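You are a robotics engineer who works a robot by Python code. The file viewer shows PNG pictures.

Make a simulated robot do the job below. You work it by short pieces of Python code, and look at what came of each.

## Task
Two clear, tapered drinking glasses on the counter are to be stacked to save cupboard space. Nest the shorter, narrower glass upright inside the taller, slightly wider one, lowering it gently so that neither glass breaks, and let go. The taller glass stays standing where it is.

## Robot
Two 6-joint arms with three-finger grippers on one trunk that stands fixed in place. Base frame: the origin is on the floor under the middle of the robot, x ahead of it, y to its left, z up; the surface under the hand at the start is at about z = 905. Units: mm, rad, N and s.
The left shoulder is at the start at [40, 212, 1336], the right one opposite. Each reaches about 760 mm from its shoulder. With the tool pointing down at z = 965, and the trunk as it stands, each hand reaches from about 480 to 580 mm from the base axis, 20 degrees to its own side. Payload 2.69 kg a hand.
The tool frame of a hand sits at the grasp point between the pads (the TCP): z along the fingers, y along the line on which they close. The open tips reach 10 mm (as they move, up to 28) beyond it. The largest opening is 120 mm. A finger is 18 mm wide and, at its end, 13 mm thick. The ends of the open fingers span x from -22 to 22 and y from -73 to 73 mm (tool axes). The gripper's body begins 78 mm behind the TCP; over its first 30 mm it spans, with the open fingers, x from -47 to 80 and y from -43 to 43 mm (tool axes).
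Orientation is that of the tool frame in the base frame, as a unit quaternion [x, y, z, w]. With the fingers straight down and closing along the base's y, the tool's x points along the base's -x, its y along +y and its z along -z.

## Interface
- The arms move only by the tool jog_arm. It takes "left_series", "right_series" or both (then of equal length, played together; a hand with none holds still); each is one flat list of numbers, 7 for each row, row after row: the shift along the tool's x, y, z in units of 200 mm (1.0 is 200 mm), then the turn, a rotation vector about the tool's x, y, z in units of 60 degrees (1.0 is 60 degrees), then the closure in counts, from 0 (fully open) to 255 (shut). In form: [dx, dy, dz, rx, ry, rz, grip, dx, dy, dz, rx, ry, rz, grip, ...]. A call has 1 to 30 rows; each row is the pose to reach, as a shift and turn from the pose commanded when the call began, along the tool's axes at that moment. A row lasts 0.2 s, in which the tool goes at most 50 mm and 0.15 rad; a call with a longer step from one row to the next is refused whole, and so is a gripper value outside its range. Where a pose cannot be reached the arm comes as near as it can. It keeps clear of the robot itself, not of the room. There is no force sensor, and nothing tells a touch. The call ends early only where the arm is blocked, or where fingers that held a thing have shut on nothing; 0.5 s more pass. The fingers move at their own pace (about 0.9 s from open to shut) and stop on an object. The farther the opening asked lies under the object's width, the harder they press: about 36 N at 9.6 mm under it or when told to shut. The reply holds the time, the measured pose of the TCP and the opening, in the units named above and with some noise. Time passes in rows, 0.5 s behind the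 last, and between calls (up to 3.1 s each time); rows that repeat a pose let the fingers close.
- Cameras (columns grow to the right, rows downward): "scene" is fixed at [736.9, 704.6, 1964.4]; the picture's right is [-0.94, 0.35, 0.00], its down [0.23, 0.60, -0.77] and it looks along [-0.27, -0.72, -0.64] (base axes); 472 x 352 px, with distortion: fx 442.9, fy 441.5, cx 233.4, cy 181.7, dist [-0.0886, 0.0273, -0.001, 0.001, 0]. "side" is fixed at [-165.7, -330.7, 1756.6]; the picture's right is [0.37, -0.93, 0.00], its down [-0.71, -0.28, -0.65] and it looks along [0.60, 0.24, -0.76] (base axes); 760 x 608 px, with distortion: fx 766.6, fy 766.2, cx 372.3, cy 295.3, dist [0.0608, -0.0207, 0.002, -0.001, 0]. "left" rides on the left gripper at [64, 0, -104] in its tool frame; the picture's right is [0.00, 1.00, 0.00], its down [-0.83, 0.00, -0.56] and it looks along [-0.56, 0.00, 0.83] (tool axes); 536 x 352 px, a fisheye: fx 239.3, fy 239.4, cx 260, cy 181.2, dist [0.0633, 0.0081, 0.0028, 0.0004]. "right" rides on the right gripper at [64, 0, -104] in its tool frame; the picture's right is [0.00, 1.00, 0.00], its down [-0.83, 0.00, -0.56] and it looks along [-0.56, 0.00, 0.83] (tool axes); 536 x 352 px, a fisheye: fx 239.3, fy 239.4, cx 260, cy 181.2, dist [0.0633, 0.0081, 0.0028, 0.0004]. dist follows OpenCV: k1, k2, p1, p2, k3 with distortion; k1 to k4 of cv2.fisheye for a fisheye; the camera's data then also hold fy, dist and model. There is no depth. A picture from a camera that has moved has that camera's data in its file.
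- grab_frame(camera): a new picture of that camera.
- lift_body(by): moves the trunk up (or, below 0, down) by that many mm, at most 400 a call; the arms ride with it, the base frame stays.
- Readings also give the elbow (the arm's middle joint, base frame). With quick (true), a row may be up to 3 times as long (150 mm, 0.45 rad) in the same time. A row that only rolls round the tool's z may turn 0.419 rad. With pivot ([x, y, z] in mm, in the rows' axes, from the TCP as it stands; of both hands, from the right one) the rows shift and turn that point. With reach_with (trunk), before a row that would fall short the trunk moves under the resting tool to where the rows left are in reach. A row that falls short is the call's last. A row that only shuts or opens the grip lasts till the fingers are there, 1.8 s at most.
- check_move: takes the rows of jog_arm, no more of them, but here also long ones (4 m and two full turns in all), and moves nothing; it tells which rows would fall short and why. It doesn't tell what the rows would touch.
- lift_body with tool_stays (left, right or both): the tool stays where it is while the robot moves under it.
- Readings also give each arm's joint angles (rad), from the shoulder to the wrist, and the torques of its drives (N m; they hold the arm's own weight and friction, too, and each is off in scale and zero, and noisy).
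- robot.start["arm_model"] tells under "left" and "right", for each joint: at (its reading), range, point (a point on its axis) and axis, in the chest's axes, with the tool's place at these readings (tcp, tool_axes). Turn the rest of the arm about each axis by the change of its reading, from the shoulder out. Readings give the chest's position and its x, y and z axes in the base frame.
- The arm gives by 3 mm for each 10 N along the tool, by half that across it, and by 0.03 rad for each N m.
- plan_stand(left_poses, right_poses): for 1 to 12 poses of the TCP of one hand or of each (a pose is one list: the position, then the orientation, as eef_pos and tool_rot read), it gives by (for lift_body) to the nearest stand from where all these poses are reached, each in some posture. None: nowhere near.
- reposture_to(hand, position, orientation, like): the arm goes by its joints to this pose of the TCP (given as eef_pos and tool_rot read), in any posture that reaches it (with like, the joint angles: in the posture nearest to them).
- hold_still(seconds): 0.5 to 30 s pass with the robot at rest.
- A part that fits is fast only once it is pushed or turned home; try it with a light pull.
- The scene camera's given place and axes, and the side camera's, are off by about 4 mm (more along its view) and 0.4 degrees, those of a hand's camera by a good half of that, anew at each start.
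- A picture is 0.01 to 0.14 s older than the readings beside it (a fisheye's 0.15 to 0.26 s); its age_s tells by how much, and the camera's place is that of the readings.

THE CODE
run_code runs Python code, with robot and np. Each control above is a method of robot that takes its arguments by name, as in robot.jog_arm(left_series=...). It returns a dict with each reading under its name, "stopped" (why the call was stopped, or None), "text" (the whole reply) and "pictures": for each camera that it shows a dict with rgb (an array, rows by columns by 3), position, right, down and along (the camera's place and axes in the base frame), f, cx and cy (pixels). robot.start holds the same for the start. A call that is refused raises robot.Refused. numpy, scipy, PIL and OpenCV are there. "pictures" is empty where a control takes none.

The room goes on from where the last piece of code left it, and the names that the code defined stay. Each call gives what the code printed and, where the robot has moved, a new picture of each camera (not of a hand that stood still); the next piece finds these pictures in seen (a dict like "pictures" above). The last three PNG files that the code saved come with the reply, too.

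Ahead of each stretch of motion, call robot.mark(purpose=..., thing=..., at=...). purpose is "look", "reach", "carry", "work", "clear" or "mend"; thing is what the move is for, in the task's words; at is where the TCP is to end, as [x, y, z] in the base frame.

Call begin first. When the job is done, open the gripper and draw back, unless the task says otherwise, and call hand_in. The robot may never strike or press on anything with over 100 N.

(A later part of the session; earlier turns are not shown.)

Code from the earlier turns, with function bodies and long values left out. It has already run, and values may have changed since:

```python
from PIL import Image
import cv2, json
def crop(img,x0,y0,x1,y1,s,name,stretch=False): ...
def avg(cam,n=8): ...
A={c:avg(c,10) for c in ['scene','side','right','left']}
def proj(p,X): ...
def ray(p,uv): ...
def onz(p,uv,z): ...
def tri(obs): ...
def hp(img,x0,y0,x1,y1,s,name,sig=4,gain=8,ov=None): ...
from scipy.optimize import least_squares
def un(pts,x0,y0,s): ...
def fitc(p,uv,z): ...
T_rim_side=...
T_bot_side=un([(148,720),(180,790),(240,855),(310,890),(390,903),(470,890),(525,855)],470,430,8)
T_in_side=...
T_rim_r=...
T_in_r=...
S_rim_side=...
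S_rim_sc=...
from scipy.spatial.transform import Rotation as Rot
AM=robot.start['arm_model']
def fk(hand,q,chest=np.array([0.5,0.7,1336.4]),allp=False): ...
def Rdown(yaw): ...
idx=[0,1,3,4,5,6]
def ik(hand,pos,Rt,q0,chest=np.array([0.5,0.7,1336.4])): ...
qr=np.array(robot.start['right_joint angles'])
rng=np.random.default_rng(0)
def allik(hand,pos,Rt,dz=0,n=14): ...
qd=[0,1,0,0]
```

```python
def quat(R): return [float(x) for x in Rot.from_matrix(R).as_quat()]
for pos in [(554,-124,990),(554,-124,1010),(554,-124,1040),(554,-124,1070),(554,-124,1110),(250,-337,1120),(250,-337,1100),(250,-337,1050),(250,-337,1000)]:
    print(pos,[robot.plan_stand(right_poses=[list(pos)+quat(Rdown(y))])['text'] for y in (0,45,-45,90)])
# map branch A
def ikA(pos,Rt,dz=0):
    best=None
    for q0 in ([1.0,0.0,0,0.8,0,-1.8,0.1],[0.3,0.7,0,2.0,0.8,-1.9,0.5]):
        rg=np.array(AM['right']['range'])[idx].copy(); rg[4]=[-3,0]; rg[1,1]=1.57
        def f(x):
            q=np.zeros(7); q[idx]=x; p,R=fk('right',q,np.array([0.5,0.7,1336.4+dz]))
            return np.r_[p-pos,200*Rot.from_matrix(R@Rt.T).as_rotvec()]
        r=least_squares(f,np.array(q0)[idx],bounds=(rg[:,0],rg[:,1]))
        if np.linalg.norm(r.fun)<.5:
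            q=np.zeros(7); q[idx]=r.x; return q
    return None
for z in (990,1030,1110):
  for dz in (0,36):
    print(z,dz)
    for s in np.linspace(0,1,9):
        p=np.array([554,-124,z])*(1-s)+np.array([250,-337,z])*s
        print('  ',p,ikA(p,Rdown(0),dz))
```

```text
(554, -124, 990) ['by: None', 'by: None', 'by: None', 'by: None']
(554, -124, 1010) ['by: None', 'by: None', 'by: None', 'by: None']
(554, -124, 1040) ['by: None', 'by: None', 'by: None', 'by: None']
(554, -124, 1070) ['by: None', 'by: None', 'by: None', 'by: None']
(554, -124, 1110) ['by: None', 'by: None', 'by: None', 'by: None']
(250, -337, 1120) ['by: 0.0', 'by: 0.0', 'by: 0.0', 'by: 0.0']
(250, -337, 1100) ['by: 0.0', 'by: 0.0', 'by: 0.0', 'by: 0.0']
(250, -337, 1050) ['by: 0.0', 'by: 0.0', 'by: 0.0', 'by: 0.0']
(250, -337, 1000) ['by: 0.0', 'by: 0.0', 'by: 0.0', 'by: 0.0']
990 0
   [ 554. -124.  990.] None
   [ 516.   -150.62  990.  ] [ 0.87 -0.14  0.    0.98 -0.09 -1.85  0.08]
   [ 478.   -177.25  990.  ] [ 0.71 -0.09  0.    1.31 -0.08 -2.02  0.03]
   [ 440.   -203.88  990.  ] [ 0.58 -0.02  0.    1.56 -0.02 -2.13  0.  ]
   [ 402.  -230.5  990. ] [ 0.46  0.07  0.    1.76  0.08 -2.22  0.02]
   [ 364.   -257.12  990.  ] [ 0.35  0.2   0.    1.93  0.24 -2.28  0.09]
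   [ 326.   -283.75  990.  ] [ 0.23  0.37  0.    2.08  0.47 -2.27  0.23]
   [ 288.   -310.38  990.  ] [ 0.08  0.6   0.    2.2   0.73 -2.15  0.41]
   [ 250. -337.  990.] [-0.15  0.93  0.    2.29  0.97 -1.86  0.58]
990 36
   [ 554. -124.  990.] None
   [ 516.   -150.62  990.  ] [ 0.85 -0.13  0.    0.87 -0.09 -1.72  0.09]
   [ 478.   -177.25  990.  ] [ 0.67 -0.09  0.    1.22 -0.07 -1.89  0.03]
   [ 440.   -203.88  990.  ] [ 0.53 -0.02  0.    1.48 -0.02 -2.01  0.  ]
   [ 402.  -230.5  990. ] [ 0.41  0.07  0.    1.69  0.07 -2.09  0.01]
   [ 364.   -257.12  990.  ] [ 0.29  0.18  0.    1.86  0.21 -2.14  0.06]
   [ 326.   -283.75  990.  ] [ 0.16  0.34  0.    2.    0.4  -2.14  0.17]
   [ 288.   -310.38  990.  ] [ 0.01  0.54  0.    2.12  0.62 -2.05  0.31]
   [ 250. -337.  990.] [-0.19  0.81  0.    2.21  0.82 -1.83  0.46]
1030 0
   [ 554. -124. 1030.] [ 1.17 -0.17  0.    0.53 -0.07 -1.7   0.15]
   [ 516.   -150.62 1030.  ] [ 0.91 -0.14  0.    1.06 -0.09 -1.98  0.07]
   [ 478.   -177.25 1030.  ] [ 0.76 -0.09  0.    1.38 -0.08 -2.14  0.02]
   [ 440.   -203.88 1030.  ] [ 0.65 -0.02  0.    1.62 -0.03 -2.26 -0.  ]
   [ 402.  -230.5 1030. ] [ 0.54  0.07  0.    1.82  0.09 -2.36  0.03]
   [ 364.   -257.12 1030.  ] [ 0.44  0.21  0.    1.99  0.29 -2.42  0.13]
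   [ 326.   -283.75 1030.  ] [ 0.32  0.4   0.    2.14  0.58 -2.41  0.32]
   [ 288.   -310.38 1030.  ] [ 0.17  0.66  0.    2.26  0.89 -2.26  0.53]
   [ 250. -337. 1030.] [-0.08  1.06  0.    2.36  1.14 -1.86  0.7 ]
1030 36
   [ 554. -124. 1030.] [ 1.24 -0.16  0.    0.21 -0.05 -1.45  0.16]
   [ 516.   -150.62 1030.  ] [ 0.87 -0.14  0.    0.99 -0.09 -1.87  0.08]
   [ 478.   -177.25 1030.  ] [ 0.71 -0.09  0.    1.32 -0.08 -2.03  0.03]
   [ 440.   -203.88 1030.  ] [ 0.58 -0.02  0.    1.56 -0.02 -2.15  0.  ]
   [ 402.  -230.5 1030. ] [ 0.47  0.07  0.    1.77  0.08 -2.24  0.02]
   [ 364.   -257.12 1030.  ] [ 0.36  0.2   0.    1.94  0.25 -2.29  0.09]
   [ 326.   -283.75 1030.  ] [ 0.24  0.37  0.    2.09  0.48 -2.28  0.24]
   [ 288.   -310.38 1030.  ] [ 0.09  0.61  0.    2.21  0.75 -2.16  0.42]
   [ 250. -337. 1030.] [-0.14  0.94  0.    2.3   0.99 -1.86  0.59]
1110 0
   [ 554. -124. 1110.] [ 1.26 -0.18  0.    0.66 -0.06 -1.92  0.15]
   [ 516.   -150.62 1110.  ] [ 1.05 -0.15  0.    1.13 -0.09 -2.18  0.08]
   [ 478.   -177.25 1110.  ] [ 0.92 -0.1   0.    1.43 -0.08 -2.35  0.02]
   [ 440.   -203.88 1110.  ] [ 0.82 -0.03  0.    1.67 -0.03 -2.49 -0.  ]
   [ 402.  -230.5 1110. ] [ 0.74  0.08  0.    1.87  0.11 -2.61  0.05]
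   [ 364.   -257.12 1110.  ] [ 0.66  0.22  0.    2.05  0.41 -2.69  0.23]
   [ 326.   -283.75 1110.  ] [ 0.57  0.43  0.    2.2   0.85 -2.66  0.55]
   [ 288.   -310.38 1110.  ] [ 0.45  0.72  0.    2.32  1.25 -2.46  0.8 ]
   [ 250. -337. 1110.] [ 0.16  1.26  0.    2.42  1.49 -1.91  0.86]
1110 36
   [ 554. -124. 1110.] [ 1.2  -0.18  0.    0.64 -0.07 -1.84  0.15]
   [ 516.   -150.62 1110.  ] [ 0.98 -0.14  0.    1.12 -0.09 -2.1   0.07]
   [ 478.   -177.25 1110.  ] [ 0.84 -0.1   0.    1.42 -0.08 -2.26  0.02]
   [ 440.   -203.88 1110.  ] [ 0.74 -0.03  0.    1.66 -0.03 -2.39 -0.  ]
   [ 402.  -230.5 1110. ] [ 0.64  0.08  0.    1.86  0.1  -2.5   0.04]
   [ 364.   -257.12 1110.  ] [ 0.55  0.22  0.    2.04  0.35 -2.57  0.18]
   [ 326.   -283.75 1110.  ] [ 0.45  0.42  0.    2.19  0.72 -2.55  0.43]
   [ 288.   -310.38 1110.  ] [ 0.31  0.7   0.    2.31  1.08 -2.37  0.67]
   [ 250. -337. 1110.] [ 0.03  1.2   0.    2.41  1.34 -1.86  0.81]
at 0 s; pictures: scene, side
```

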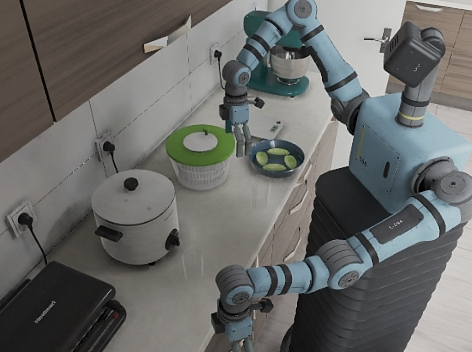

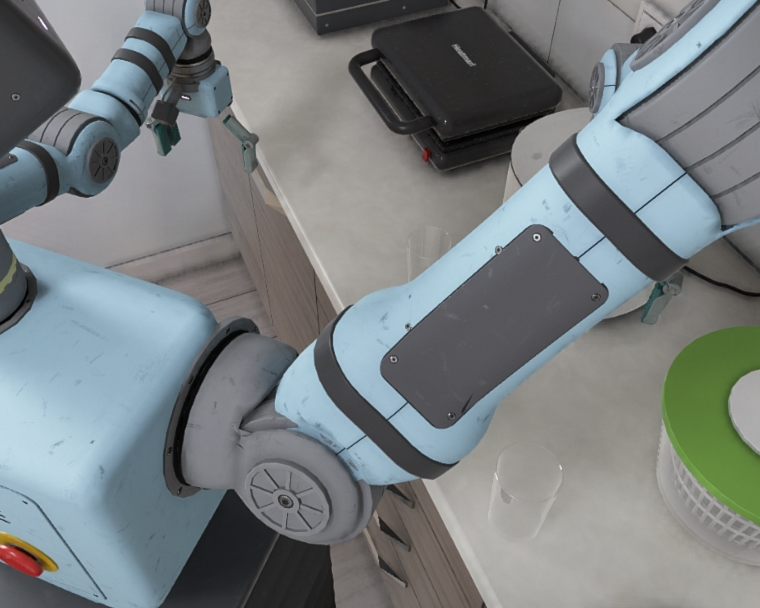

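```python
cur_p=np.array([343.6,-333.5,1206.2]); cur_R=Rdown(0)
def row(p0,R0,p,R,g):
    return [*(R0.T@(np.array(p,float)-p0)/200),*(Rot.from_matrix(R0.T@R).as_rotvec()/np.radians(60)),g]
def flat(rows): return [float(x) for r in rows for x in r]
for pos in [(554,-124,1050),(554,-124,1000)]:
    r=robot.check_move(right_series=flat([row(cur_p,cur_R,pos,Rdown(0),0)])); print(r['text'])
for x in (520,540,554,565):
    print(x,[(y,robot.plan_stand(right_poses=[[x,y,1020]+quat(Rdown(0))])['text']) for y in (-220,-190,-170,-150,-135,-124)])
```

```text
right hand would fall short: row 1 (row 1: joint 2 at its end (1 is at the shoulder); short by 335.0 mm and 0.0 rad; another posture of the arm reaches the last pose; with reach_with the robot looks for a place from which the rows are in reach)
right hand would fall short: row 1 (row 1: joint 2 at its end (1 is at the shoulder); short by 359.0 mm and 0.0 rad; another posture of the arm reaches the last pose; with reach_with the robot looks for a place from which the rows are in reach)
520 [(-220, 'by: 0.0'), (-190, 'by: 0.0'), (-170, 'by: 0.0'), (-150, 'by: 0.0'), (-135, 'by: 0.0'), (-124, 'by: 0.0')]
540 [(-220, 'by: None'), (-190, 'by: None'), (-170, 'by: None'), (-150, 'by: None'), (-135, 'by: None'), (-124, 'by: None')]
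554 [(-220, 'by: None'), (-190, 'by: None'), (-170, 'by: None'), (-150, 'by: None'), (-135, 'by: None'), (-124, 'by: None')]
565 [(-220, 'by: None'), (-190, 'by: None'), (-170, 'by: None'), (-150, 'by: None'), (-135, 'by: None'), (-124, 'by: None')]
at 0 s; pictures: scene, side
```

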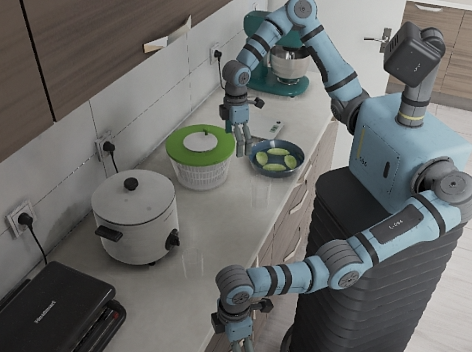

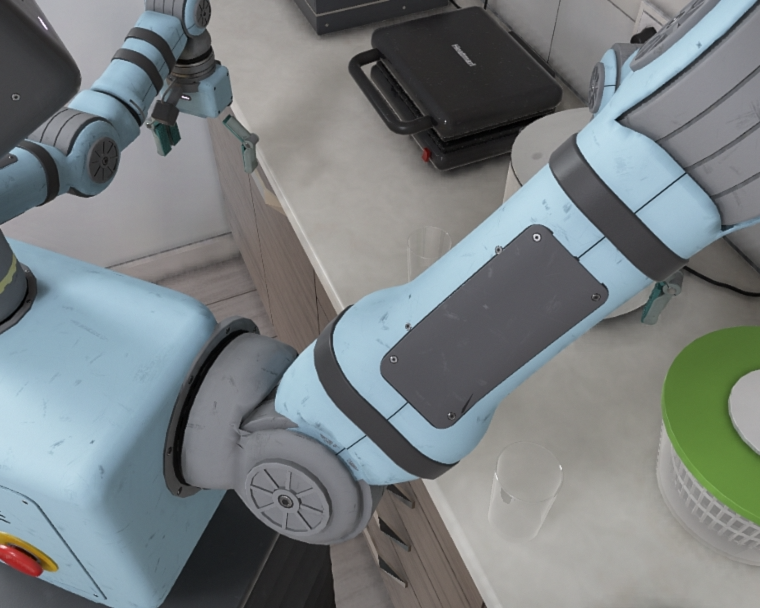

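```python
crop(A['scene']['rgb'],0,0,472,352,3,'a.png')
crop(A['right']['rgb'],0,0,536,352,2,'b.png')
qg=ikA(np.array([553,-124,1075.]),Rdown(0)); print(qg)
for s in np.linspace(0,1,11):
    q=qr*(1-s)+qg*s; p,R,pts=fk('right',q,allp=True)
    print(round(s,1),'tcp',p.round(),'z',R[:,2],'wrist',pts[5].round(),'elbow',pts[3].round())
print('counter edge',onz(A['side'],[(240,125),(345,320),(440,490),(495,607)],905))
print('counter edge sc',onz(A['scene'],[(330,125),(300,170),(250,262),(205,350)],905))
print('wall foot',onz(A['scene'],[(215,92),(150,155),(60,245)],905))
```

```text
[ 1.19 -0.18  0.    0.65 -0.07 -1.85  0.15]
0.0 tcp [ 344. -332. 1207.] z [ 0.  0. -1.] wrist [ 343. -332. 1427.] elbow [ 146. -372. 1559.]
0.1 tcp [ 442. -341. 1272.] z [ 0.51  0.27 -0.82] wrist [ 330. -401. 1452.] elbow [ 102. -433. 1521.]
0.2 tcp [ 504. -401. 1368.] z [ 0.88  0.3  -0.38] wrist [ 311. -468. 1451.] elbow [  71. -476. 1461.]
0.3 tcp [ 518. -506. 1439.] z [0.99 0.08 0.07] wrist [ 299. -523. 1423.] elbow [  62. -500. 1389.]
0.4 tcp [ 501. -623. 1443.] z [ 0.9  -0.3   0.32] wrist [ 302. -557. 1373.] elbow [  75. -503. 1315.]
0.5 tcp [ 486. -706. 1371.] z [ 0.72 -0.65  0.25] wrist [ 328. -563. 1315.] elbow [ 111. -484. 1250.]
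0.6 tcp [ 499. -718. 1250.] z [ 0.56 -0.83 -0.05] wrist [ 376. -535. 1262.] elbow [ 161. -444. 1203.]
0.7 tcp [ 540. -641. 1129.] z [ 0.46 -0.76 -0.45] wrist [ 438. -473. 1228.] elbow [ 218. -388. 1181.]
0.8 tcp [ 583. -490. 1052.] z [ 0.38 -0.51 -0.77] wrist [ 499. -378. 1222.] elbow [ 270. -318. 1186.]
0.9 tcp [ 594. -302. 1038.] z [ 0.23 -0.2  -0.95] wrist [ 543. -258. 1247.] elbow [ 306. -240. 1213.]
1.0 tcp [ 553. -124. 1075.] z [-0.  0. -1.] wrist [ 553. -124. 1295.] elbow [ 319. -160. 1256.]
counter edge [[ 795.28  306.95  905.  ]
 [ 452.25  -43.05  905.  ]
 [ 255.18 -250.38  905.  ]
 [ 149.25 -347.47  905.  ]]
counter edge sc [[-255.25 -701.74  905.  ]
 [  20.11 -459.71  905.  ]
 [ 375.58 -104.57  905.  ]
 [ 597.06  127.86  905.  ]]
wall foot [[  124.04 -1169.87   905.  ]
 [  541.57  -762.62   905.  ]
 [  924.16  -383.26   905.  ]]
at 0 s; pictures: a.png, b.png
```

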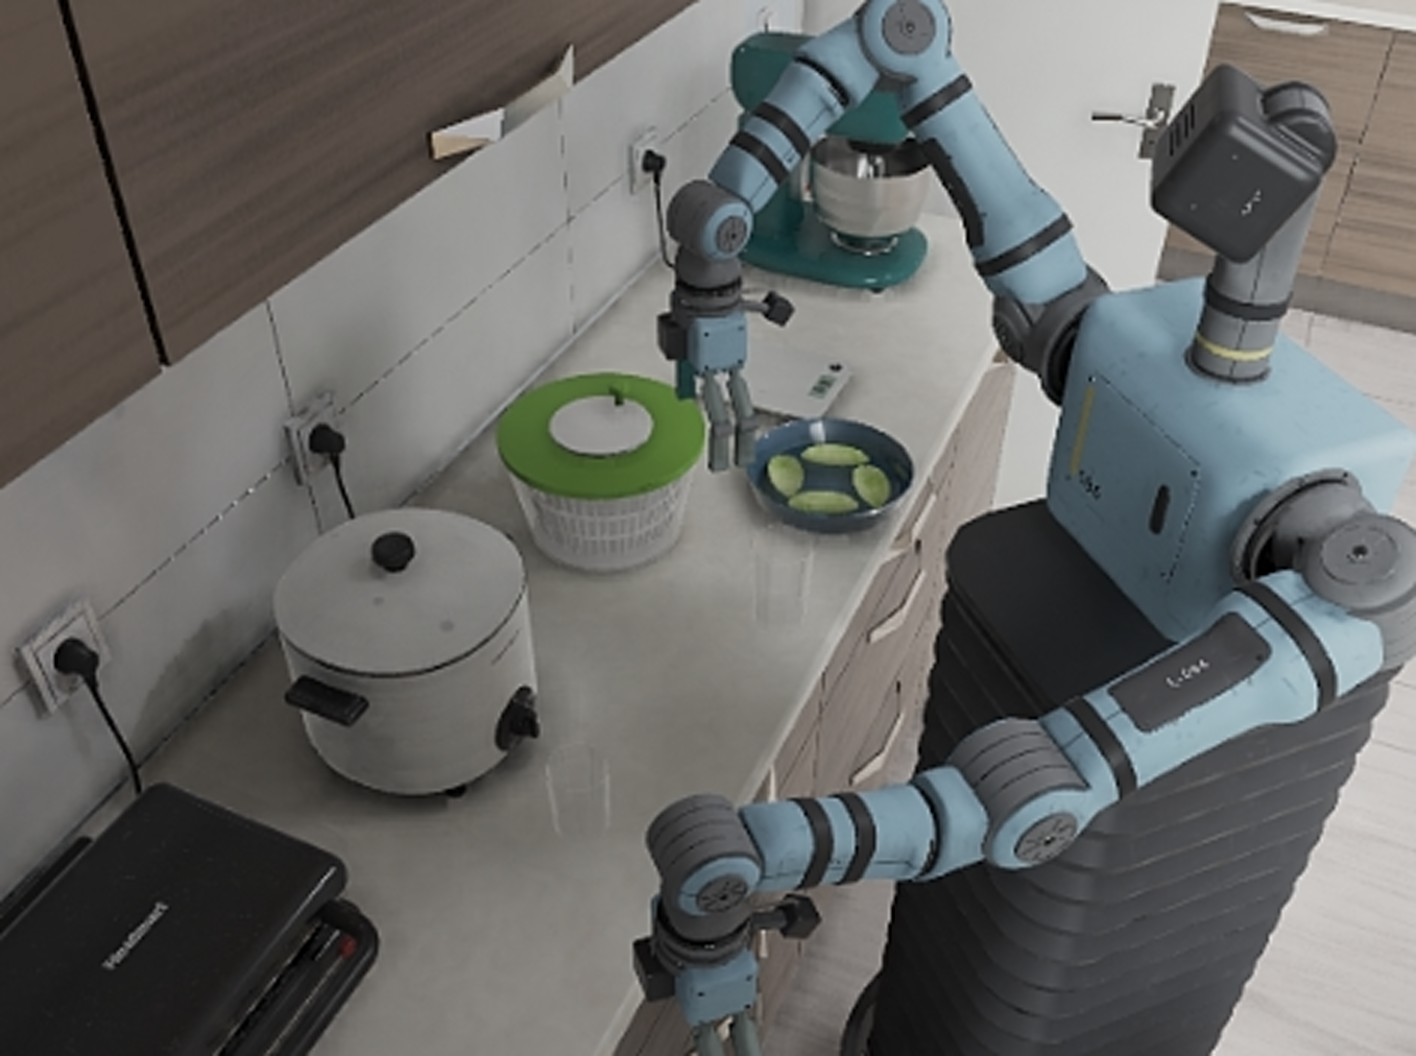

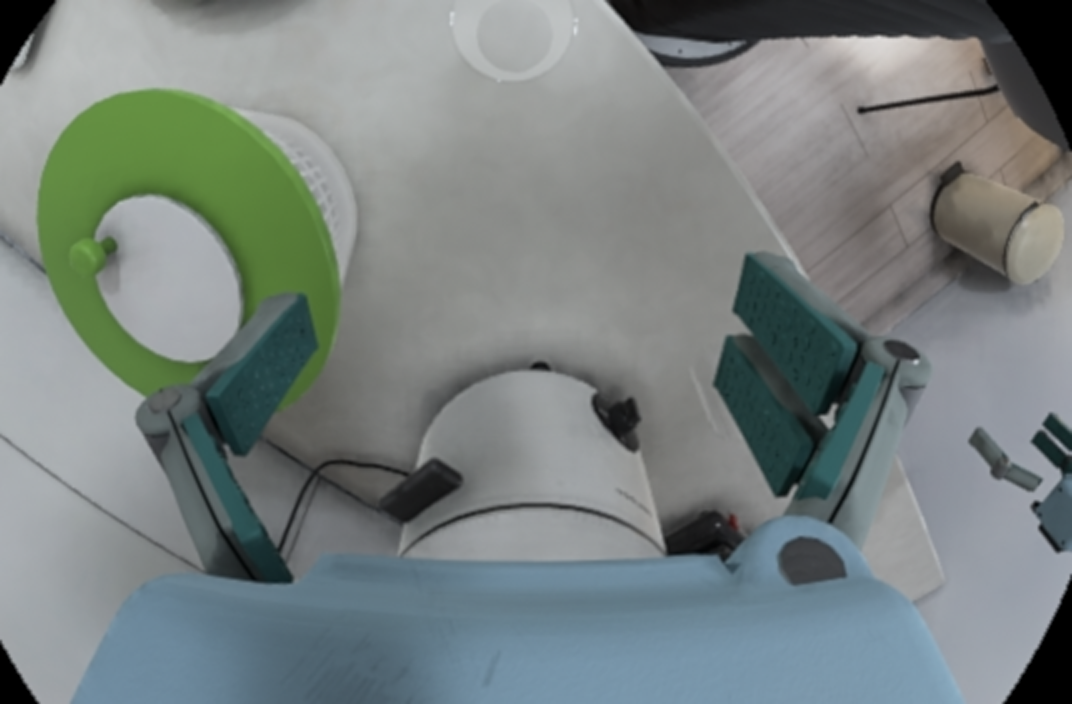

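```python
sc=lambda pts:un(pts,0,0,3); rr=lambda pts:un(pts,0,0,2)
print('spinner knob',tri([(A['scene'],sc([(617,388)])[0]),(A['right'],rr([(85,257)])[0])]))
print('pot dial',tri([(A['scene'],sc([(533,718)])[0]),(A['right'],rr([(630,412)])[0])]))
lid_sc=sc([(277,625),(310,660),(380,676),(450,660),(505,622),(527,580)]); lid_r=rr([(405,552),(450,520),(530,505),(600,517),(660,550)])
for z in (1060,1080,1100,1120): print('pot',z,fitc(A['scene'],lid_sc,z),fitc(A['right'],lid_r,z))
sp_sc=sc([(498,435),(530,388),(610,373),(680,390),(705,435),(670,478),(590,492),(520,475)]); sp_r=rr([(38,210),(70,122),(160,90),(250,135),(320,230),(330,330),(130,390),(65,310)])
for z in (1020,1040,1060): print('spin',z,fitc(A['scene'],sp_sc,z),fitc(A['right'],sp_r,z))
nv=np.array([1,-1,0])/2**.5
for n in (550,580,610):
    d=ray(A['scene'],sc([(0,487),(168,365),(430,185),(695,0)])); t=(n-A['scene']['position']@nv)/(d@nv)
    print('cab',n,(A['scene']['position']+d*t[:,None]).round().tolist())
def trace(qa,qb,dz=0,show=False):
    ch=np.array([0.5,0.7,1336.4+dz]); S=np.linspace(0,1,21); o=[fk('right',qa*(1-s)+qb*s,ch,True) for s in S]
    T=np.array([a[0] for a in o]); W=np.array([a[2][5] for a in o])
    L=np.linalg.norm(np.diff(T,axis=0),axis=1).sum()
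    ang=sum(Rot.from_matrix(o[i][1].T@o[i+1][1]).magnitude() for i in range(20))
    u=T[-1]-T[0]; tt=np.clip((T-T[0])@u/(u@u),0,1); dev=np.linalg.norm(T-T[0]-tt[:,None]*u,axis=1).max()
    if show:
        for a in o[::2]: print('tcp',a[0].round(),'n',round(a[0]@nv),'z',a[1][:,2],'wrist',a[2][5].round(),'n',round(a[2][5]@nv),'elbow',a[2][3].round())
    return dict(L=round(L),ang=round(ang,2),dev=round(dev),nT=round((T@nv).max()),nW=round((W@nv).max()),zmin=round(T[:,2].min()),zmax=round(T[:,2].max()),end=T[-1].round())
for qm in ([0.45,0.2,0,2.0,0.1,-1.8,0],[0.45,0.2,0,2.0,0.1,-1.8,-1.5],[0.3,0.4,0,2.2,0.4,-1.7,-1],[0.2,0.6,0,2.4,0.7,-1.5,-1],[0.1,0.9,0,2.4,1.0,-1.2,-1],[0.3,0.2,0,2.3,0.6,-1.7,-1]):
    print(qm,trace(qr,np.array(qm)))
```

```text
spinner knob (array([ 351.57, -599.35, 1084.96]), [array([-0.03, -0.04]), array([ 0.13, -0.1 ])])
pot dial (array([ 568.65, -224.37,  961.37]), [array([0.06, 0.04]), array([-0.07,  0.09])])
pot 1060 (array([ 665.4, -361.9,  129.9]), np.float64(1.33)) (array([ 721. , -318.3,  134.8]), np.float64(1.76))
pot 1080 (array([ 667. , -338.3,  127. ]), np.float64(1.3)) (array([ 685.6, -319.4,  124. ]), np.float64(1.62))
pot 1100 (array([ 668.6, -314.7,  124.2]), np.float64(1.27)) (array([ 650.2, -320.5,  113.2]), np.float64(1.48))
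pot 1120 (array([ 670.2, -291.1,  121.3]), np.float64(1.24)) (array([ 614.8, -321.6,  102.4]), np.float64(1.34))
spin 1020 (array([ 370.3, -613.5,  131.3]), np.float64(2.51)) (array([ 399.3, -596.7,  138. ]), np.float64(2.18))
spin 1040 (array([ 378. , -585.6,  128.6]), np.float64(2.45)) (array([ 391. , -578.4,  128.5]), np.float64(2.03))
spin 1060 (array([ 385.8, -557.7,  125.8]), np.float64(2.4)) (array([ 382.7, -560.1,  118.9]), np.float64(1.88))
cab 550 [[880.0, 103.0, 1576.0], [793.0, 16.0, 1576.0], [607.0, -171.0, 1572.0], [292.0, -486.0, 1573.0]]
cab 580 [[889.0, 68.0, 1554.0], [797.0, -24.0, 1554.0], [600.0, -221.0, 1550.0], [267.0, -554.0, 1551.0]]
cab 610 [[897.0, 34.0, 1532.0], [800.0, -63.0, 1532.0], [592.0, -271.0, 1527.0], [241.0, -621.0, 1529.0]]
[0.45, 0.2, 0, 2.0, 0.1, -1.8, 0] {'L': 751, 'ang': 6.32, 'dev': 251, 'nT': 710, 'nW': 515, 'zmin': 1080, 'zmax': 1356, 'end': array([ 497., -277., 1080.])}
[0.45, 0.2, 0, 2.0, 0.1, -1.8, -1.5] {'L': 751, 'ang': 5.18, 'dev': 251, 'nT': 710, 'nW': 515, 'zmin': 1080, 'zmax': 1356, 'end': array([ 497., -277., 1080.])}
[0.3, 0.4, 0, 2.2, 0.4, -1.7, -1] {'L': 636, 'ang': 5.33, 'dev': 210, 'nT': 664, 'nW': 499, 'zmin': 1091, 'zmax': 1330, 'end': array([ 464., -271., 1091.])}
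[0.2, 0.6, 0, 2.4, 0.7, -1.5, -1] {'L': 508, 'ang': 5.07, 'dev': 170, 'nT': 596, 'nW': 486, 'zmin': 1134, 'zmax': 1309, 'end': array([ 432., -229., 1134.])}
[0.1, 0.9, 0, 2.4, 1.0, -1.2, -1] {'L': 446, 'ang': 4.92, 'dev': 153, 'nT': 561, 'nW': 484, 'zmin': 1142, 'zmax': 1294, 'end': array([ 407., -223., 1142.])}
[0.3, 0.2, 0, 2.3, 0.6, -1.7, -1] {'L': 631, 'ang': 5.48, 'dev': 187, 'nT': 626, 'nW': 494, 'zmin': 1120, 'zmax': 1313, 'end': array([ 446., -152., 1120.])}
at 0 s; pictures: none, as the robot has not moved
```

```python
from scipy.optimize import minimize
def tr2(qa,qb,N=9):
    o=[fk('right',qa*(1-s)+qb*s) for s in np.linspace(0,1,N)]
    T=np.array([a[0] for a in o])
    L=np.linalg.norm(np.diff(T,axis=0),axis=1).sum()
    ang=sum(np.arccos(np.clip((np.trace(o[i][1].T@o[i+1][1])-1)/2,-1,1)) for i in range(N-1))
    u=T[-1]-T[0]; tt=np.clip((T-T[0])@u/(u@u),0,1); dev=np.linalg.norm(T-T[0]-tt[:,None]*u,axis=1).max()
    return L,ang,dev,T
for yaw in (0,60,120,170):
    qg=ikA(np.array([553,-124,1060.]),Rdown(0)); qg[6]-=np.radians(yaw)
    def cost(x):
        qm=np.zeros(7); qm[idx]=x
        L,a,dev,T=tr2(qr,qm); L2,a2,_,T2=tr2(qm,qg)
        return L+L2+100*(a+1.3*a2)+5*max(0,dev-160)+5*max(0,1130-T[:,2].min())+3*max(0,(T2@nv).max()-510)
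    r=minimize(cost,[0.1,0.9,2.35,0.5,-1.2,-1.5],bounds=[(-1,2),(0,1.1),(1,2.42),(-2,2),(-1.9,-0.6),(-2.8,2.8)],method='Powell',options=dict(maxfev=500))
    qm=np.zeros(7); qm[idx]=r.x
    print(yaw,round(r.fun),qm,trace(qr,qm),trace(qm,qg))
```

```text
0 1369 [-0.02  0.    0.    2.42  0.2  -1.17 -1.  ] {'L': 402, 'ang': 5.32, 'dev': 108, 'nT': 545, 'nW': 492, 'zmin': 1130, 'zmax': 1250, 'end': array([ 449., -172., 1130.])} {'L': 228, 'ang': 1.66, 'dev': 48, 'nT': 508, 'nW': 479, 'zmin': 1022, 'zmax': 1130, 'end': array([ 553., -124., 1060.])}
60 1283 [-0.02  0.    0.    2.42  0.2  -1.17 -1.93] {'L': 402, 'ang': 4.56, 'dev': 108, 'nT': 545, 'nW': 492, 'zmin': 1130, 'zmax': 1250, 'end': array([ 449., -172., 1130.])} {'L': 228, 'ang': 1.59, 'dev': 48, 'nT': 508, 'nW': 479, 'zmin': 1022, 'zmax': 1130, 'end': array([ 553., -124., 1060.])}
120 1205 [-0.02  0.01  0.    2.42  0.2  -1.17 -2.8 ] {'L': 403, 'ang': 3.91, 'dev': 109, 'nT': 546, 'nW': 492, 'zmin': 1130, 'zmax': 1251, 'end': array([ 449., -172., 1130.])} {'L': 228, 'ang': 1.49, 'dev': 48, 'nT': 509, 'nW': 479, 'zmin': 1023, 'zmax': 1130, 'end': array([ 553., -124., 1060.])}
170 1176 [-0.02  0.01  0.    2.42  0.2  -1.17 -2.8 ] {'L': 403, 'ang': 3.91, 'dev': 109, 'nT': 546, 'nW': 492, 'zmin': 1130, 'zmax': 1251, 'end': array([ 449., -173., 1130.])} {'L': 228, 'ang': 1.26, 'dev': 48, 'nT': 509, 'nW': 479, 'zmin': 1023, 'zmax': 1130, 'end': array([ 553., -124., 1060.])}
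at 0 s; pictures: none, as the robot has not moved
```

```python
for qm in ([0.1,0.2,0,2.35,0.35,-1.25,-2.7],[0.12,0.1,0,2.35,0.3,-1.3,-2.7],[0.2,0.1,0,2.3,0.3,-1.4,-2.7]):
    qm=np.array(qm); print(qm,trace(qr,qm,show=True))
```

```text
tcp [ 344. -332. 1207.] n 478 z [ 0.  0. -1.] wrist [ 343. -332. 1427.] n 478 elbow [ 146. -372. 1559.]
tcp [ 373. -292. 1202.] n 470 z [ 0.22  0.34 -0.92] wrist [ 325. -366. 1404.] n 489 elbow [ 124. -425. 1521.]
tcp [ 406. -265. 1219.] n 475 z [ 0.44  0.56 -0.7 ] wrist [ 308. -389. 1374.] n 493 elbow [ 102. -466. 1470.]
tcp [ 436. -260. 1247.] n 493 z [ 0.65  0.63 -0.42] wrist [ 294. -400. 1340.] n 491 elbow [  84. -493. 1411.]
tcp [ 461. -275. 1270.] n 520 z [ 0.81  0.57 -0.17] wrist [ 283. -400. 1306.] n 483 elbow [  70. -504. 1345.]
tcp [ 477. -301. 1276.] n 550 z [0.92 0.4  0.  ] wrist [ 275. -389. 1275.] n 470 elbow [  61. -499. 1278.]
tcp [ 486. -323. 1261.] n 572 z [0.98 0.21 0.06] wrist [ 271. -369. 1248.] n 452 elbow [  59. -478. 1213.]
tcp [ 489. -328. 1227.] n 578 z [ 1.    0.06 -0.  ] wrist [ 269. -342. 1228.] n 432 elbow [  63. -442. 1155.]
tcp [ 488. -308. 1186.] n 563 z [ 0.99  0.01 -0.13] wrist [ 269. -310. 1215.] n 410 elbow [  71. -394. 1108.]
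tcp [ 481. -259. 1151.] n 523 z [ 0.96  0.07 -0.28] wrist [ 270. -275. 1212.] n 386 elbow [  83. -335. 1073.]
tcp [ 467. -188. 1133.] n 463 z [ 0.89  0.24 -0.38] wrist [ 270. -240. 1217.] n 361 elbow [  96. -270. 1053.]
[ 0.1   0.2   0.    2.35  0.35 -1.25 -2.7 ] {'L': 453, 'ang': 3.92, 'dev': 135, 'nT': 578, 'nW': 493, 'zmin': 1133, 'zmax': 1276, 'end': array([ 467., -188., 1133.])}
tcp [ 344. -332. 1207.] n 478 z [ 0.  0. -1.] wrist [ 343. -332. 1427.] n 478 elbow [ 146. -372. 1559.]
tcp [ 374. -292. 1202.] n 471 z [ 0.22  0.34 -0.91] wrist [ 325. -368. 1403.] n 490 elbow [ 123. -427. 1519.]
tcp [ 408. -266. 1220.] n 477 z [ 0.46  0.57 -0.69] wrist [ 307. -391. 1371.] n 494 elbow [ 101. -469. 1466.]
tcp [ 439. -262. 1248.] n 496 z [ 0.66  0.63 -0.4 ] wrist [ 293. -402. 1336.] n 491 elbow [  82. -495. 1403.]
tcp [ 463. -279. 1271.] n 525 z [ 0.82  0.55 -0.13] wrist [ 282. -400. 1301.] n 482 elbow [  68. -504. 1334.]
tcp [ 479. -305. 1276.] n 555 z [0.93 0.37 0.04] wrist [ 275. -387. 1268.] n 468 elbow [  60. -496. 1264.]
tcp [ 488. -327. 1259.] n 576 z [0.98 0.17 0.08] wrist [ 271. -365. 1241.] n 450 elbow [  60. -470. 1198.]
tcp [ 491. -330. 1224.] n 580 z [1.   0.02 0.01] wrist [ 270. -335. 1222.] n 428 elbow [  65. -429. 1140.]
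tcp [ 490. -305. 1182.] n 562 z [ 0.99 -0.02 -0.13] wrist [ 271. -300. 1212.] n 404 elbow [  75. -375. 1094.]
tcp [ 483. -251. 1148.] n 519 z [ 0.96  0.06 -0.29] wrist [ 273. -263. 1211.] n 379 elbow [  88. -311. 1064.]
tcp [ 469. -174. 1134.] n 455 z [ 0.89  0.24 -0.39] wrist [ 273. -226. 1219.] n 353 elbow [ 103. -241. 1050.]
[ 0.12  0.1   0.    2.35  0.3  -1.3  -2.7 ] {'L': 471, 'ang': 4.02, 'dev': 138, 'nT': 581, 'nW': 494, 'zmin': 1134, 'zmax': 1276, 'end': array([ 469., -174., 1134.])}
tcp [ 344. -332. 1207.] n 478 z [ 0.  0. -1.] wrist [ 343. -332. 1427.] n 478 elbow [ 146. -372. 1559.]
tcp [ 379. -293. 1206.] n 475 z [ 0.24  0.34 -0.91] wrist [ 325. -369. 1405.] n 490 elbow [ 121. -427. 1520.]
tcp [ 416. -270. 1229.] n 486 z [ 0.49  0.56 -0.67] wrist [ 308. -393. 1376.] n 496 elbow [  98. -469. 1467.]
tcp [ 450. -271. 1262.] n 510 z [ 0.71  0.61 -0.37] wrist [ 294. -405. 1343.] n 494 elbow [  80. -495. 1404.]
tcp [ 474. -294. 1287.] n 543 z [ 0.86  0.5  -0.1 ] wrist [ 285. -404. 1308.] n 487 elbow [  68. -504. 1335.]
tcp [ 490. -326. 1291.] n 576 z [0.95 0.3  0.07] wrist [ 280. -392. 1276.] n 475 elbow [  63. -496. 1265.]
tcp [ 497. -351. 1270.] n 600 z [0.99 0.09 0.09] wrist [ 279. -370. 1249.] n 459 elbow [  66. -470. 1199.]
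tcp [ 501. -353. 1229.] n 604 z [ 1.   -0.06 -0.01] wrist [ 281. -340. 1230.] n 439 elbow [  76. -429. 1142.]
tcp [ 501. -323. 1182.] n 583 z [ 0.98 -0.08 -0.17] wrist [ 285. -305. 1220.] n 417 elbow [  91. -375. 1097.]
tcp [ 495. -261. 1145.] n 535 z [ 0.94  0.02 -0.34] wrist [ 288. -266. 1220.] n 392 elbow [ 108. -311. 1068.]
tcp [ 480. -176. 1131.] n 464 z [ 0.86  0.23 -0.45] wrist [ 291. -227. 1230.] n 366 elbow [ 125. -241. 1056.]
[ 0.2  0.1  0.   2.3  0.3 -1.4 -2.7] {'L': 522, 'ang': 4.1, 'dev': 158, 'nT': 605, 'nW': 496, 'zmin': 1131, 'zmax': 1292, 'end': array([ 480., -176., 1131.])}
at 0 s; pictures: none, as the robot has not moved
```

```python
qm=np.array([0.1,0.2,0,2.35,0.35,-1.25,-2.7]); pm,Rm=fk('right',qm)
YAW=160
def slerp(Ra,Rb,s): return Ra@Rot.from_rotvec(s*Rot.from_matrix(Ra.T@Rb).as_rotvec()).as_matrix()
pg=np.array([553,-124,1075.]); q=qm
for s in np.linspace(0,1,11):
    p=pm*(1-s)+pg*s; R=slerp(Rm,Rdown(YAW),s); q,e=ik('right',p,R,q); print(p.round(),q,round(e,1),fk('right',q,allp=True)[2][3].round())
```

```text
[ 467. -188. 1133.] [ 0.1   0.2   0.    2.35  0.35 -1.25 -2.7 ] 0.0 [  96. -270. 1053.]
[ 476. -182. 1127.] [ 0.21  0.12  0.    2.31  0.3  -1.45 -2.73] 0.0 [ 128. -246. 1057.]
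[ 484. -175. 1121.] [ 0.31  0.04  0.    2.25  0.23 -1.62 -2.76] 0.0 [ 157. -223. 1066.]
[ 493. -169. 1115.] [ 0.41 -0.03  0.    2.16  0.15 -1.76 -2.79] 0.0 [ 183. -204. 1079.]
[ 502. -162. 1110.] [ 0.51 -0.08  0.    2.05  0.07 -1.86 -2.81] 0.0 [ 206. -188. 1094.]
[ 510. -156. 1104.] [ 0.6  -0.12  0.    1.91  0.   -1.93 -2.81] 0.0 [ 227. -177. 1111.]
[ 519. -150. 1098.] [ 0.69 -0.15  0.    1.75 -0.05 -1.98 -2.81] 0.0 [ 246. -169. 1130.]
[ 527. -143. 1092.] [ 0.78 -0.16  0.    1.57 -0.08 -2.   -2.78] 0.0 [ 263. -164. 1151.]
[ 536. -137. 1087.] [ 0.88 -0.17  0.    1.35 -0.1  -2.   -2.75] 0.0 [ 281. -161. 1175.]
[ 544. -130. 1081.] [ 1.01 -0.18  0.    1.08 -0.1  -1.97 -2.7 ] 0.0 [ 299. -160. 1206.]
[ 553. -124. 1075.] [ 1.19 -0.18  0.    0.66 -0.07 -1.85 -2.65] 0.0 [ 319. -160. 1255.]
at 0 s; pictures: none, as the robot has not moved
```

```python
robot.mark(purpose='reach',thing='shorter glass',at=[553,-124,1060])
try:
    r=robot.reposture_to(hand='right',position=[float(x) for x in pm],orientation=quat(Rm),like=[float(x) for x in qm]); print(r['text'])
except robot.Refused as e: print('refused',e)
```

```text
refused it found no way there; nothing moved
at 0 s; pictures: scene, side
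```

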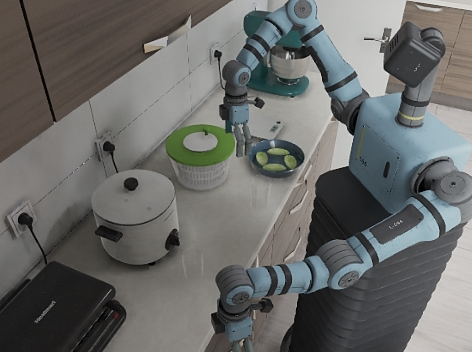

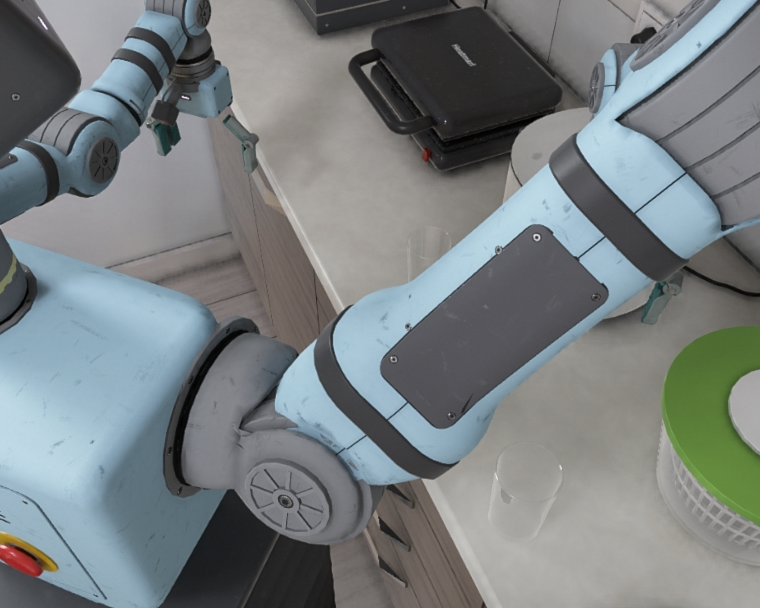

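```python
cands=[[0.1,0.2,0,2.35,0.35,-1.25,-2.7],[0.1,0.45,0,2.3,0.55,-1.3,-2.5],[0.1,0.6,0,2.3,0.7,-1.3,-2.4],[0.05,0.8,0,2.3,0.9,-1.2,-2.3],[0.0,1.0,0,2.3,1.0,-1.1,-2.3],[0.0,1.0,0,2.3,0.3,-0.8,-2.5],[0.1,0.6,0,2.2,0.7,-1.2,-2.4]]
for c in cands:
    c=np.array(c); p,R=fk('right',c)
    print(c,trace(qr,c),R[:,2]); print('   ',robot.check_move(right_series=flat([row(cur_p,cur_R,p,R,0)]))['text'], robot.plan_stand(right_poses=[[float(x) for x in p]+quat(R)])['text'])
```

```text
[ 0.1   0.2   0.    2.35  0.35 -1.25 -2.7 ] {'L': 453, 'ang': 3.92, 'dev': 135, 'nT': 578, 'nW': 493, 'zmin': 1133, 'zmax': 1276, 'end': array([ 467., -188., 1133.])} [ 0.89  0.24 -0.38]
    right hand would fall short: row 1 (row 1: joint 2 at its end (1 is at the shoulder); short by 205.0 mm and 2.95 rad; another posture of the arm reaches the last pose; with reach_with the robot looks for a place from which the rows are in reach) by: 0.0
[ 0.1   0.45  0.    2.3   0.55 -1.3  -2.5 ] {'L': 491, 'ang': 3.98, 'dev': 154, 'nT': 598, 'nW': 494, 'zmin': 1103, 'zmax': 1283, 'end': array([ 455., -220., 1103.])} [ 0.8   0.26 -0.53]
    right hand would fall short: row 1 (row 1: joint 2 at its end (1 is at the shoulder); short by 189.0 mm and 2.897 rad; another posture of the arm reaches the last pose; with reach_with the robot looks for a place from which the rows are in reach) by: 0.0
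[ 0.1  0.6  0.   2.3  0.7 -1.3 -2.4] {'L': 496, 'ang': 3.99, 'dev': 159, 'nT': 599, 'nW': 492, 'zmin': 1103, 'zmax': 1287, 'end': array([ 442., -232., 1103.])} [ 0.75  0.3  -0.58]
    right hand would fall short: row 1 (row 1: joint 2 at its end (1 is at the shoulder); short by 174.0 mm and 2.88 rad; another posture of the arm reaches the last pose; with reach_with the robot looks for a place from which the rows are in reach) by: 0.0
[ 0.05  0.8   0.    2.3   0.9  -1.2  -2.3 ] {'L': 477, 'ang': 3.97, 'dev': 155, 'nT': 587, 'nW': 490, 'zmin': 1103, 'zmax': 1283, 'end': array([ 421., -240., 1103.])} [ 0.69  0.37 -0.62]
    right hand would fall short: row 1 (row 1: joint 2 at its end (1 is at the shoulder); short by 158.0 mm and 2.862 rad; another posture of the arm reaches the last pose; with reach_with the robot looks for a place from which the rows are in reach) by: 0.0
[ 0.   1.   0.   2.3  1.  -1.1 -2.3] {'L': 451, 'ang': 3.84, 'dev': 152, 'nT': 579, 'nW': 488, 'zmin': 1107, 'zmax': 1279, 'end': array([ 410., -263., 1107.])} [ 0.66  0.36 -0.66]
    right hand would fall short: row 1 (row 1: joint 2 at its end (1 is at the shoulder); short by 137.0 mm and 2.932 rad; another posture of the arm reaches the last pose; with reach_with the robot looks for a place from which the rows are in reach) by: 0.0
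[ 0.   1.   0.   2.3  0.3 -0.8 -2.5] {'L': 313, 'ang': 3.18, 'dev': 90, 'nT': 577, 'nW': 488, 'zmin': 1203, 'zmax': 1286, 'end': array([ 480., -325., 1208.])} [ 0.98  0.08 -0.2 ]
    right hand would fall short: row 1 (row 1: the arm can't take that pose from this posture; short by 61.0 mm and 1.396 rad; another posture of the arm reaches the last pose; with reach_with the robot looks for a place from which the rows are in reach) by: 0.0
[ 0.1  0.6  0.   2.2  0.7 -1.2 -2.4] {'L': 507, 'ang': 4.03, 'dev': 162, 'nT': 615, 'nW': 498, 'zmin': 1092, 'zmax': 1287, 'end': array([ 461., -246., 1092.])} [ 0.77  0.29 -0.56]
    right hand would fall short: row 1 (row 1: joint 2 at its end (1 is at the shoulder); short by 185.0 mm and 2.827 rad; another posture of the arm reaches the last pose; with reach_with the robot looks for a place from which the rows are in reach) by: 0.0
at 0 s; pictures: scene, side
```

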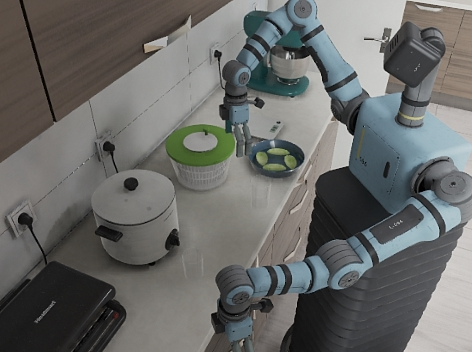

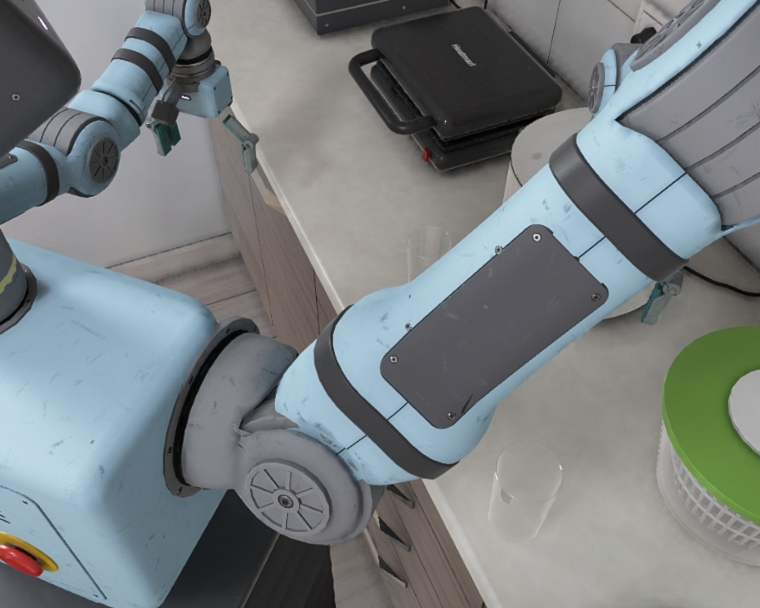

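```python
robot.mark(purpose='reach',thing='shorter glass',at=[553,-124,1060])
for c in ([0.08,0.6,0,2.33,0.6,-1.15,-2.5],[0.05,0.9,0,2.33,0.7,-1.0,-2.5]):
    qm=np.array(c); pm,Rm=fk('right',qm); print(trace(qr,qm))
    try:
        r=robot.reposture_to(hand='right',position=[float(x) for x in pm],orientation=quat(Rm),like=[float(x) for x in qm]); print(r['text']); break
    except robot.Refused as e: print('refused',e)
```

```text
{'L': 430, 'ang': 3.79, 'dev': 139, 'nT': 580, 'nW': 491, 'zmin': 1134, 'zmax': 1284, 'end': array([ 457., -235., 1134.])}
clock: 2.7
left_eef_pos: [552.0, 212.1, 1048.0]
left_tool_rot: [-0.001, 1.0, 0.0, 0.0]
left_width: 119.9
left_joint angles: [1.11, 0.0, 0.0, 0.74, 0.0, -1.85, 0.0]
left_joint torques: [15.82, 1.45, -0.68, 6.65, 0.21, -0.11, -0.06]
left_elbow: [313.7, 213.4, 1229.9]
right_eef_pos: [456.8, -235.1, 1134.5]
right_tool_rot: [0.846, -0.064, 0.489, -0.202]
right_width: 120.0
right_joint angles: [-0.934, 2.539, 0.0, 2.332, -0.569, -1.058, 0.016]
right_joint torques: [10.63, 4.07, 0.78, -0.42, -0.56, -0.86, -0.12]
right_elbow: [250.2, -378.9, 1456.2]
trunk travel left (down, up): [-462.0, 36.0]
chest position: [0.5, 0.5, 1336.4]
chest axes: [[1.0, 0.0, -0.0002], [0.0, 1.0, 0.0003], [0.0002, -0.0003, 1.0]]
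at 3 s; pictures: scene, right, side
```

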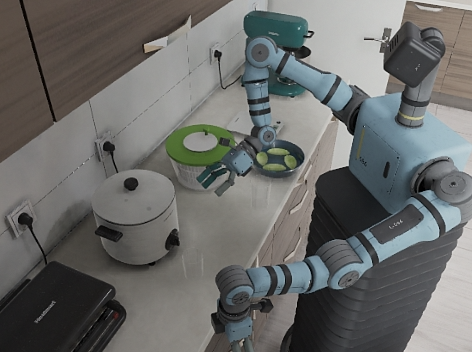

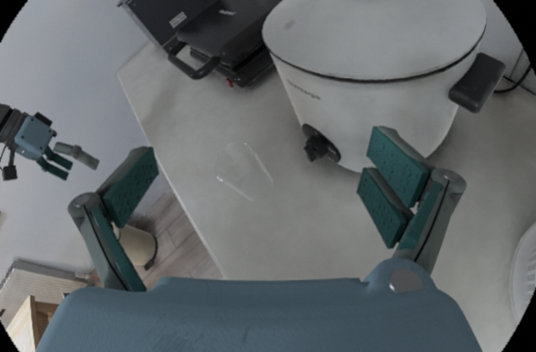

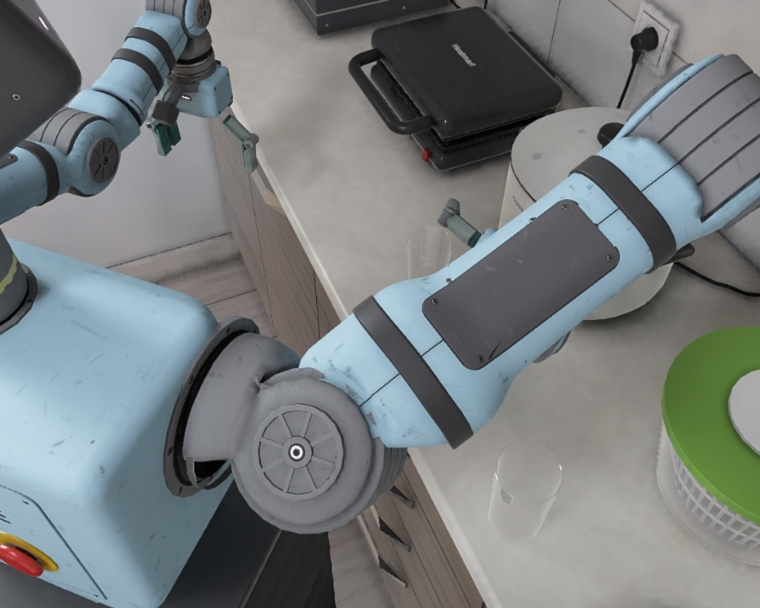

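```python
last=r
B=avg('right',10)
hp(B['rgb'],200,125,290,215,11,'a.png')
qr=np.array(last['right_joint angles'])
for c in ([0.1,0.4,0,2.35,0.4,-1.2,0],[0.1,0.4,0,2.35,0.4,-1.2,-2.5],[0.1,0.5,0,2.35,1.0,-1.0,0],[0.2,0.5,0,2.35,1.4,-1.0,0],[0.0,0.5,0,2.4,1.4,-0.6,0]):
    print(c,trace(qr,np.array(c),show=c[6]==0))
```

```text
tcp [ 458. -234. 1136.] n 489 z [ 0.85  0.28 -0.44] wrist [ 269. -295. 1233.] n 399 elbow [ 251. -377. 1458.]
tcp [ 469. -297. 1166.] n 541 z [ 0.93  0.1  -0.35] wrist [ 263. -319. 1243.] n 412 elbow [ 207. -425. 1452.]
tcp [ 465. -353. 1184.] n 578 z [ 0.95 -0.07 -0.29] wrist [ 255. -338. 1248.] n 419 elbow [ 161. -463. 1431.]
tcp [ 453. -397. 1188.] n 601 z [ 0.94 -0.21 -0.27] wrist [ 246. -351. 1247.] n 422 elbow [ 118. -489. 1397.]
tcp [ 438. -426. 1178.] n 611 z [ 0.91 -0.31 -0.29] wrist [ 238. -357. 1242.] n 421 elbow [  81. -503. 1351.]
tcp [ 426. -436. 1159.] n 609 z [ 0.87 -0.35 -0.34] wrist [ 234. -357. 1235.] n 418 elbow [  54. -503. 1298.]
tcp [ 421. -426. 1137.] n 599 z [ 0.85 -0.34 -0.4 ] wrist [ 234. -350. 1226.] n 413 elbow [  39. -490. 1242.]
tcp [ 424. -397. 1118.] n 581 z [ 0.85 -0.27 -0.46] wrist [ 238. -337. 1219.] n 407 elbow [  36. -464. 1186.]
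tcp [ 436. -351. 1108.] n 557 z [ 0.86 -0.15 -0.49] wrist [ 246. -319. 1215.] n 399 elbow [  47. -427. 1136.]
tcp [ 453. -292. 1115.] n 526 z [ 0.89  0.01 -0.46] wrist [ 257. -295. 1217.] n 391 elbow [  67. -380. 1097.]
tcp [ 469. -225. 1141.] n 490 z [ 0.9   0.2  -0.38] wrist [ 270. -268. 1225.] n 380 elbow [  95. -326. 1071.]
[0.1, 0.4, 0, 2.35, 0.4, -1.2, 0] {'L': 480, 'ang': 2.89, 'dev': 205, 'nT': 611, 'nW': 422, 'zmin': 1108, 'zmax': 1188, 'end': array([ 469., -225., 1141.])}
[0.1, 0.4, 0, 2.35, 0.4, -1.2, -2.5] {'L': 479, 'ang': 1.4, 'dev': 205, 'nT': 611, 'nW': 422, 'zmin': 1109, 'zmax': 1188, 'end': array([ 469., -225., 1141.])}
tcp [ 458. -234. 1136.] n 489 z [ 0.85  0.28 -0.44] wrist [ 269. -295. 1233.] n 399 elbow [ 251. -377. 1458.]
tcp [ 466. -302. 1157.] n 543 z [ 0.92  0.07 -0.39] wrist [ 264. -318. 1244.] n 412 elbow [ 209. -423. 1453.]
tcp [ 458. -359. 1165.] n 578 z [ 0.92 -0.1  -0.38] wrist [ 256. -336. 1250.] n 419 elbow [ 164. -460. 1435.]
tcp [ 442. -398. 1158.] n 594 z [ 0.88 -0.22 -0.42] wrist [ 248. -349. 1250.] n 422 elbow [ 122. -486. 1403.]
tcp [ 424. -416. 1140.] n 594 z [ 0.83 -0.27 -0.49] wrist [ 241. -357. 1247.] n 423 elbow [  86. -501. 1361.]
tcp [ 412. -409. 1117.] n 580 z [ 0.79 -0.23 -0.56] wrist [ 237. -358. 1241.] n 421 elbow [  59. -504. 1312.]
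tcp [ 407. -380. 1097.] n 556 z [ 0.77 -0.12 -0.62] wrist [ 236. -353. 1234.] n 417 elbow [  44. -495. 1258.]
tcp [ 411. -332. 1089.] n 525 z [ 0.77  0.05 -0.63] wrist [ 240. -342. 1228.] n 412 elbow [  40. -474. 1204.]
tcp [ 419. -270. 1099.] n 488 z [ 0.78  0.25 -0.57] wrist [ 247. -326. 1224.] n 405 elbow [  49. -442. 1154.]
tcp [ 428. -203. 1130.] n 446 z [ 0.77  0.46 -0.43] wrist [ 257. -305. 1225.] n 398 elbow [  67. -401. 1113.]
tcp [ 430. -138. 1183.] n 401 z [ 0.73  0.65 -0.22] wrist [ 269. -281. 1232.] n 389 elbow [  93. -352. 1083.]
[0.1, 0.5, 0, 2.35, 1.0, -1.0, 0] {'L': 540, 'ang': 3.22, 'dev': 186, 'nT': 596, 'nW': 423, 'zmin': 1089, 'zmax': 1183, 'end': array([ 430., -138., 1183.])}
tcp [ 458. -234. 1136.] n 489 z [ 0.85  0.28 -0.44] wrist [ 269. -295. 1233.] n 399 elbow [ 251. -377. 1458.]
tcp [ 467. -309. 1158.] n 548 z [ 0.91  0.04 -0.4 ] wrist [ 265. -318. 1246.] n 412 elbow [ 207. -423. 1455.]
tcp [ 456. -369. 1163.] n 583 z [ 0.9  -0.15 -0.41] wrist [ 258. -336. 1254.] n 420 elbow [ 162. -460. 1437.]
tcp [ 436. -407. 1152.] n 596 z [ 0.84 -0.26 -0.47] wrist [ 251. -349. 1257.] n 424 elbow [ 120. -486. 1406.]
tcp [ 415. -417. 1130.] n 589 z [ 0.78 -0.27 -0.57] wrist [ 245. -357. 1255.] n 425 elbow [  85. -501. 1363.]
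tcp [ 402. -399. 1106.] n 566 z [ 0.73 -0.19 -0.66] wrist [ 241. -358. 1251.] n 424 elbow [  61. -504. 1313.]
tcp [ 398. -355. 1090.] n 532 z [ 0.71 -0.01 -0.71] wrist [ 242. -353. 1246.] n 421 elbow [  48. -495. 1258.]
tcp [ 401. -293. 1092.] n 490 z [ 0.7   0.23 -0.68] wrist [ 247. -342. 1242.] n 417 elbow [  49. -474. 1204.]
tcp [ 406. -221. 1119.] n 443 z [ 0.68  0.48 -0.55] wrist [ 255. -326. 1241.] n 411 elbow [  63. -442. 1155.]
tcp [ 404. -150. 1171.] n 392 z [ 0.63  0.7  -0.34] wrist [ 266. -305. 1245.] n 404 elbow [  87. -401. 1116.]
tcp [ 390.  -91. 1243.] n 340 z [ 0.51  0.86 -0.05] wrist [ 278. -281. 1255.] n 395 elbow [ 119. -352. 1090.]
[0.2, 0.5, 0, 2.35, 1.4, -1.0, 0] {'L': 621, 'ang': 3.53, 'dev': 188, 'nT': 596, 'nW': 425, 'zmin': 1088, 'zmax': 1243, 'end': array([ 390.,  -91., 1243.])}
tcp [ 458. -234. 1136.] n 489 z [ 0.85  0.28 -0.44] wrist [ 269. -295. 1233.] n 399 elbow [ 251. -377. 1458.]
tcp [ 458. -302. 1142.] n 538 z [ 0.89  0.07 -0.45] wrist [ 262. -317. 1242.] n 410 elbow [ 210. -423. 1451.]
tcp [ 443. -352. 1135.] n 562 z [ 0.86 -0.08 -0.5 ] wrist [ 253. -335. 1245.] n 415 elbow [ 166. -460. 1432.]
tcp [ 421. -377. 1118.] n 564 z [ 0.81 -0.14 -0.58] wrist [ 243. -347. 1245.] n 417 elbow [ 124. -486. 1401.]
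tcp [ 400. -375. 1097.] n 548 z [ 0.75 -0.1  -0.65] wrist [ 235. -353. 1240.] n 415 elbow [  87. -501. 1360.]
tcp [ 387. -348. 1080.] n 520 z [ 0.72  0.03 -0.69] wrist [ 229. -353. 1233.] n 411 elbow [  58. -504. 1311.]
tcp [ 383. -302. 1078.] n 484 z [ 0.71  0.21 -0.67] wrist [ 226. -348. 1226.] n 406 elbow [  39. -495. 1258.]
tcp [ 386. -246. 1095.] n 447 z [ 0.72  0.41 -0.56] wrist [ 228. -336. 1218.] n 399 elbow [  31. -474. 1204.]
tcp [ 391. -190. 1133.] n 411 z [ 0.72  0.59 -0.36] wrist [ 232. -320. 1214.] n 391 elbow [  34. -442. 1154.]
tcp [ 394. -143. 1192.] n 380 z [ 0.7   0.71 -0.09] wrist [ 240. -300. 1213.] n 382 elbow [  47. -401. 1111.]
tcp [ 388. -111. 1264.] n 353 z [0.63 0.75 0.21] wrist [ 250. -276. 1217.] n 372 elbow [  68. -352. 1079.]
[0.0, 0.5, 0, 2.4, 1.4, -0.6, 0] {'L': 552, 'ang': 3.61, 'dev': 157, 'nT': 565, 'nW': 417, 'zmin': 1077, 'zmax': 1264, 'end': array([ 388., -111., 1264.])}
at 3 s; pictures: a.png
```

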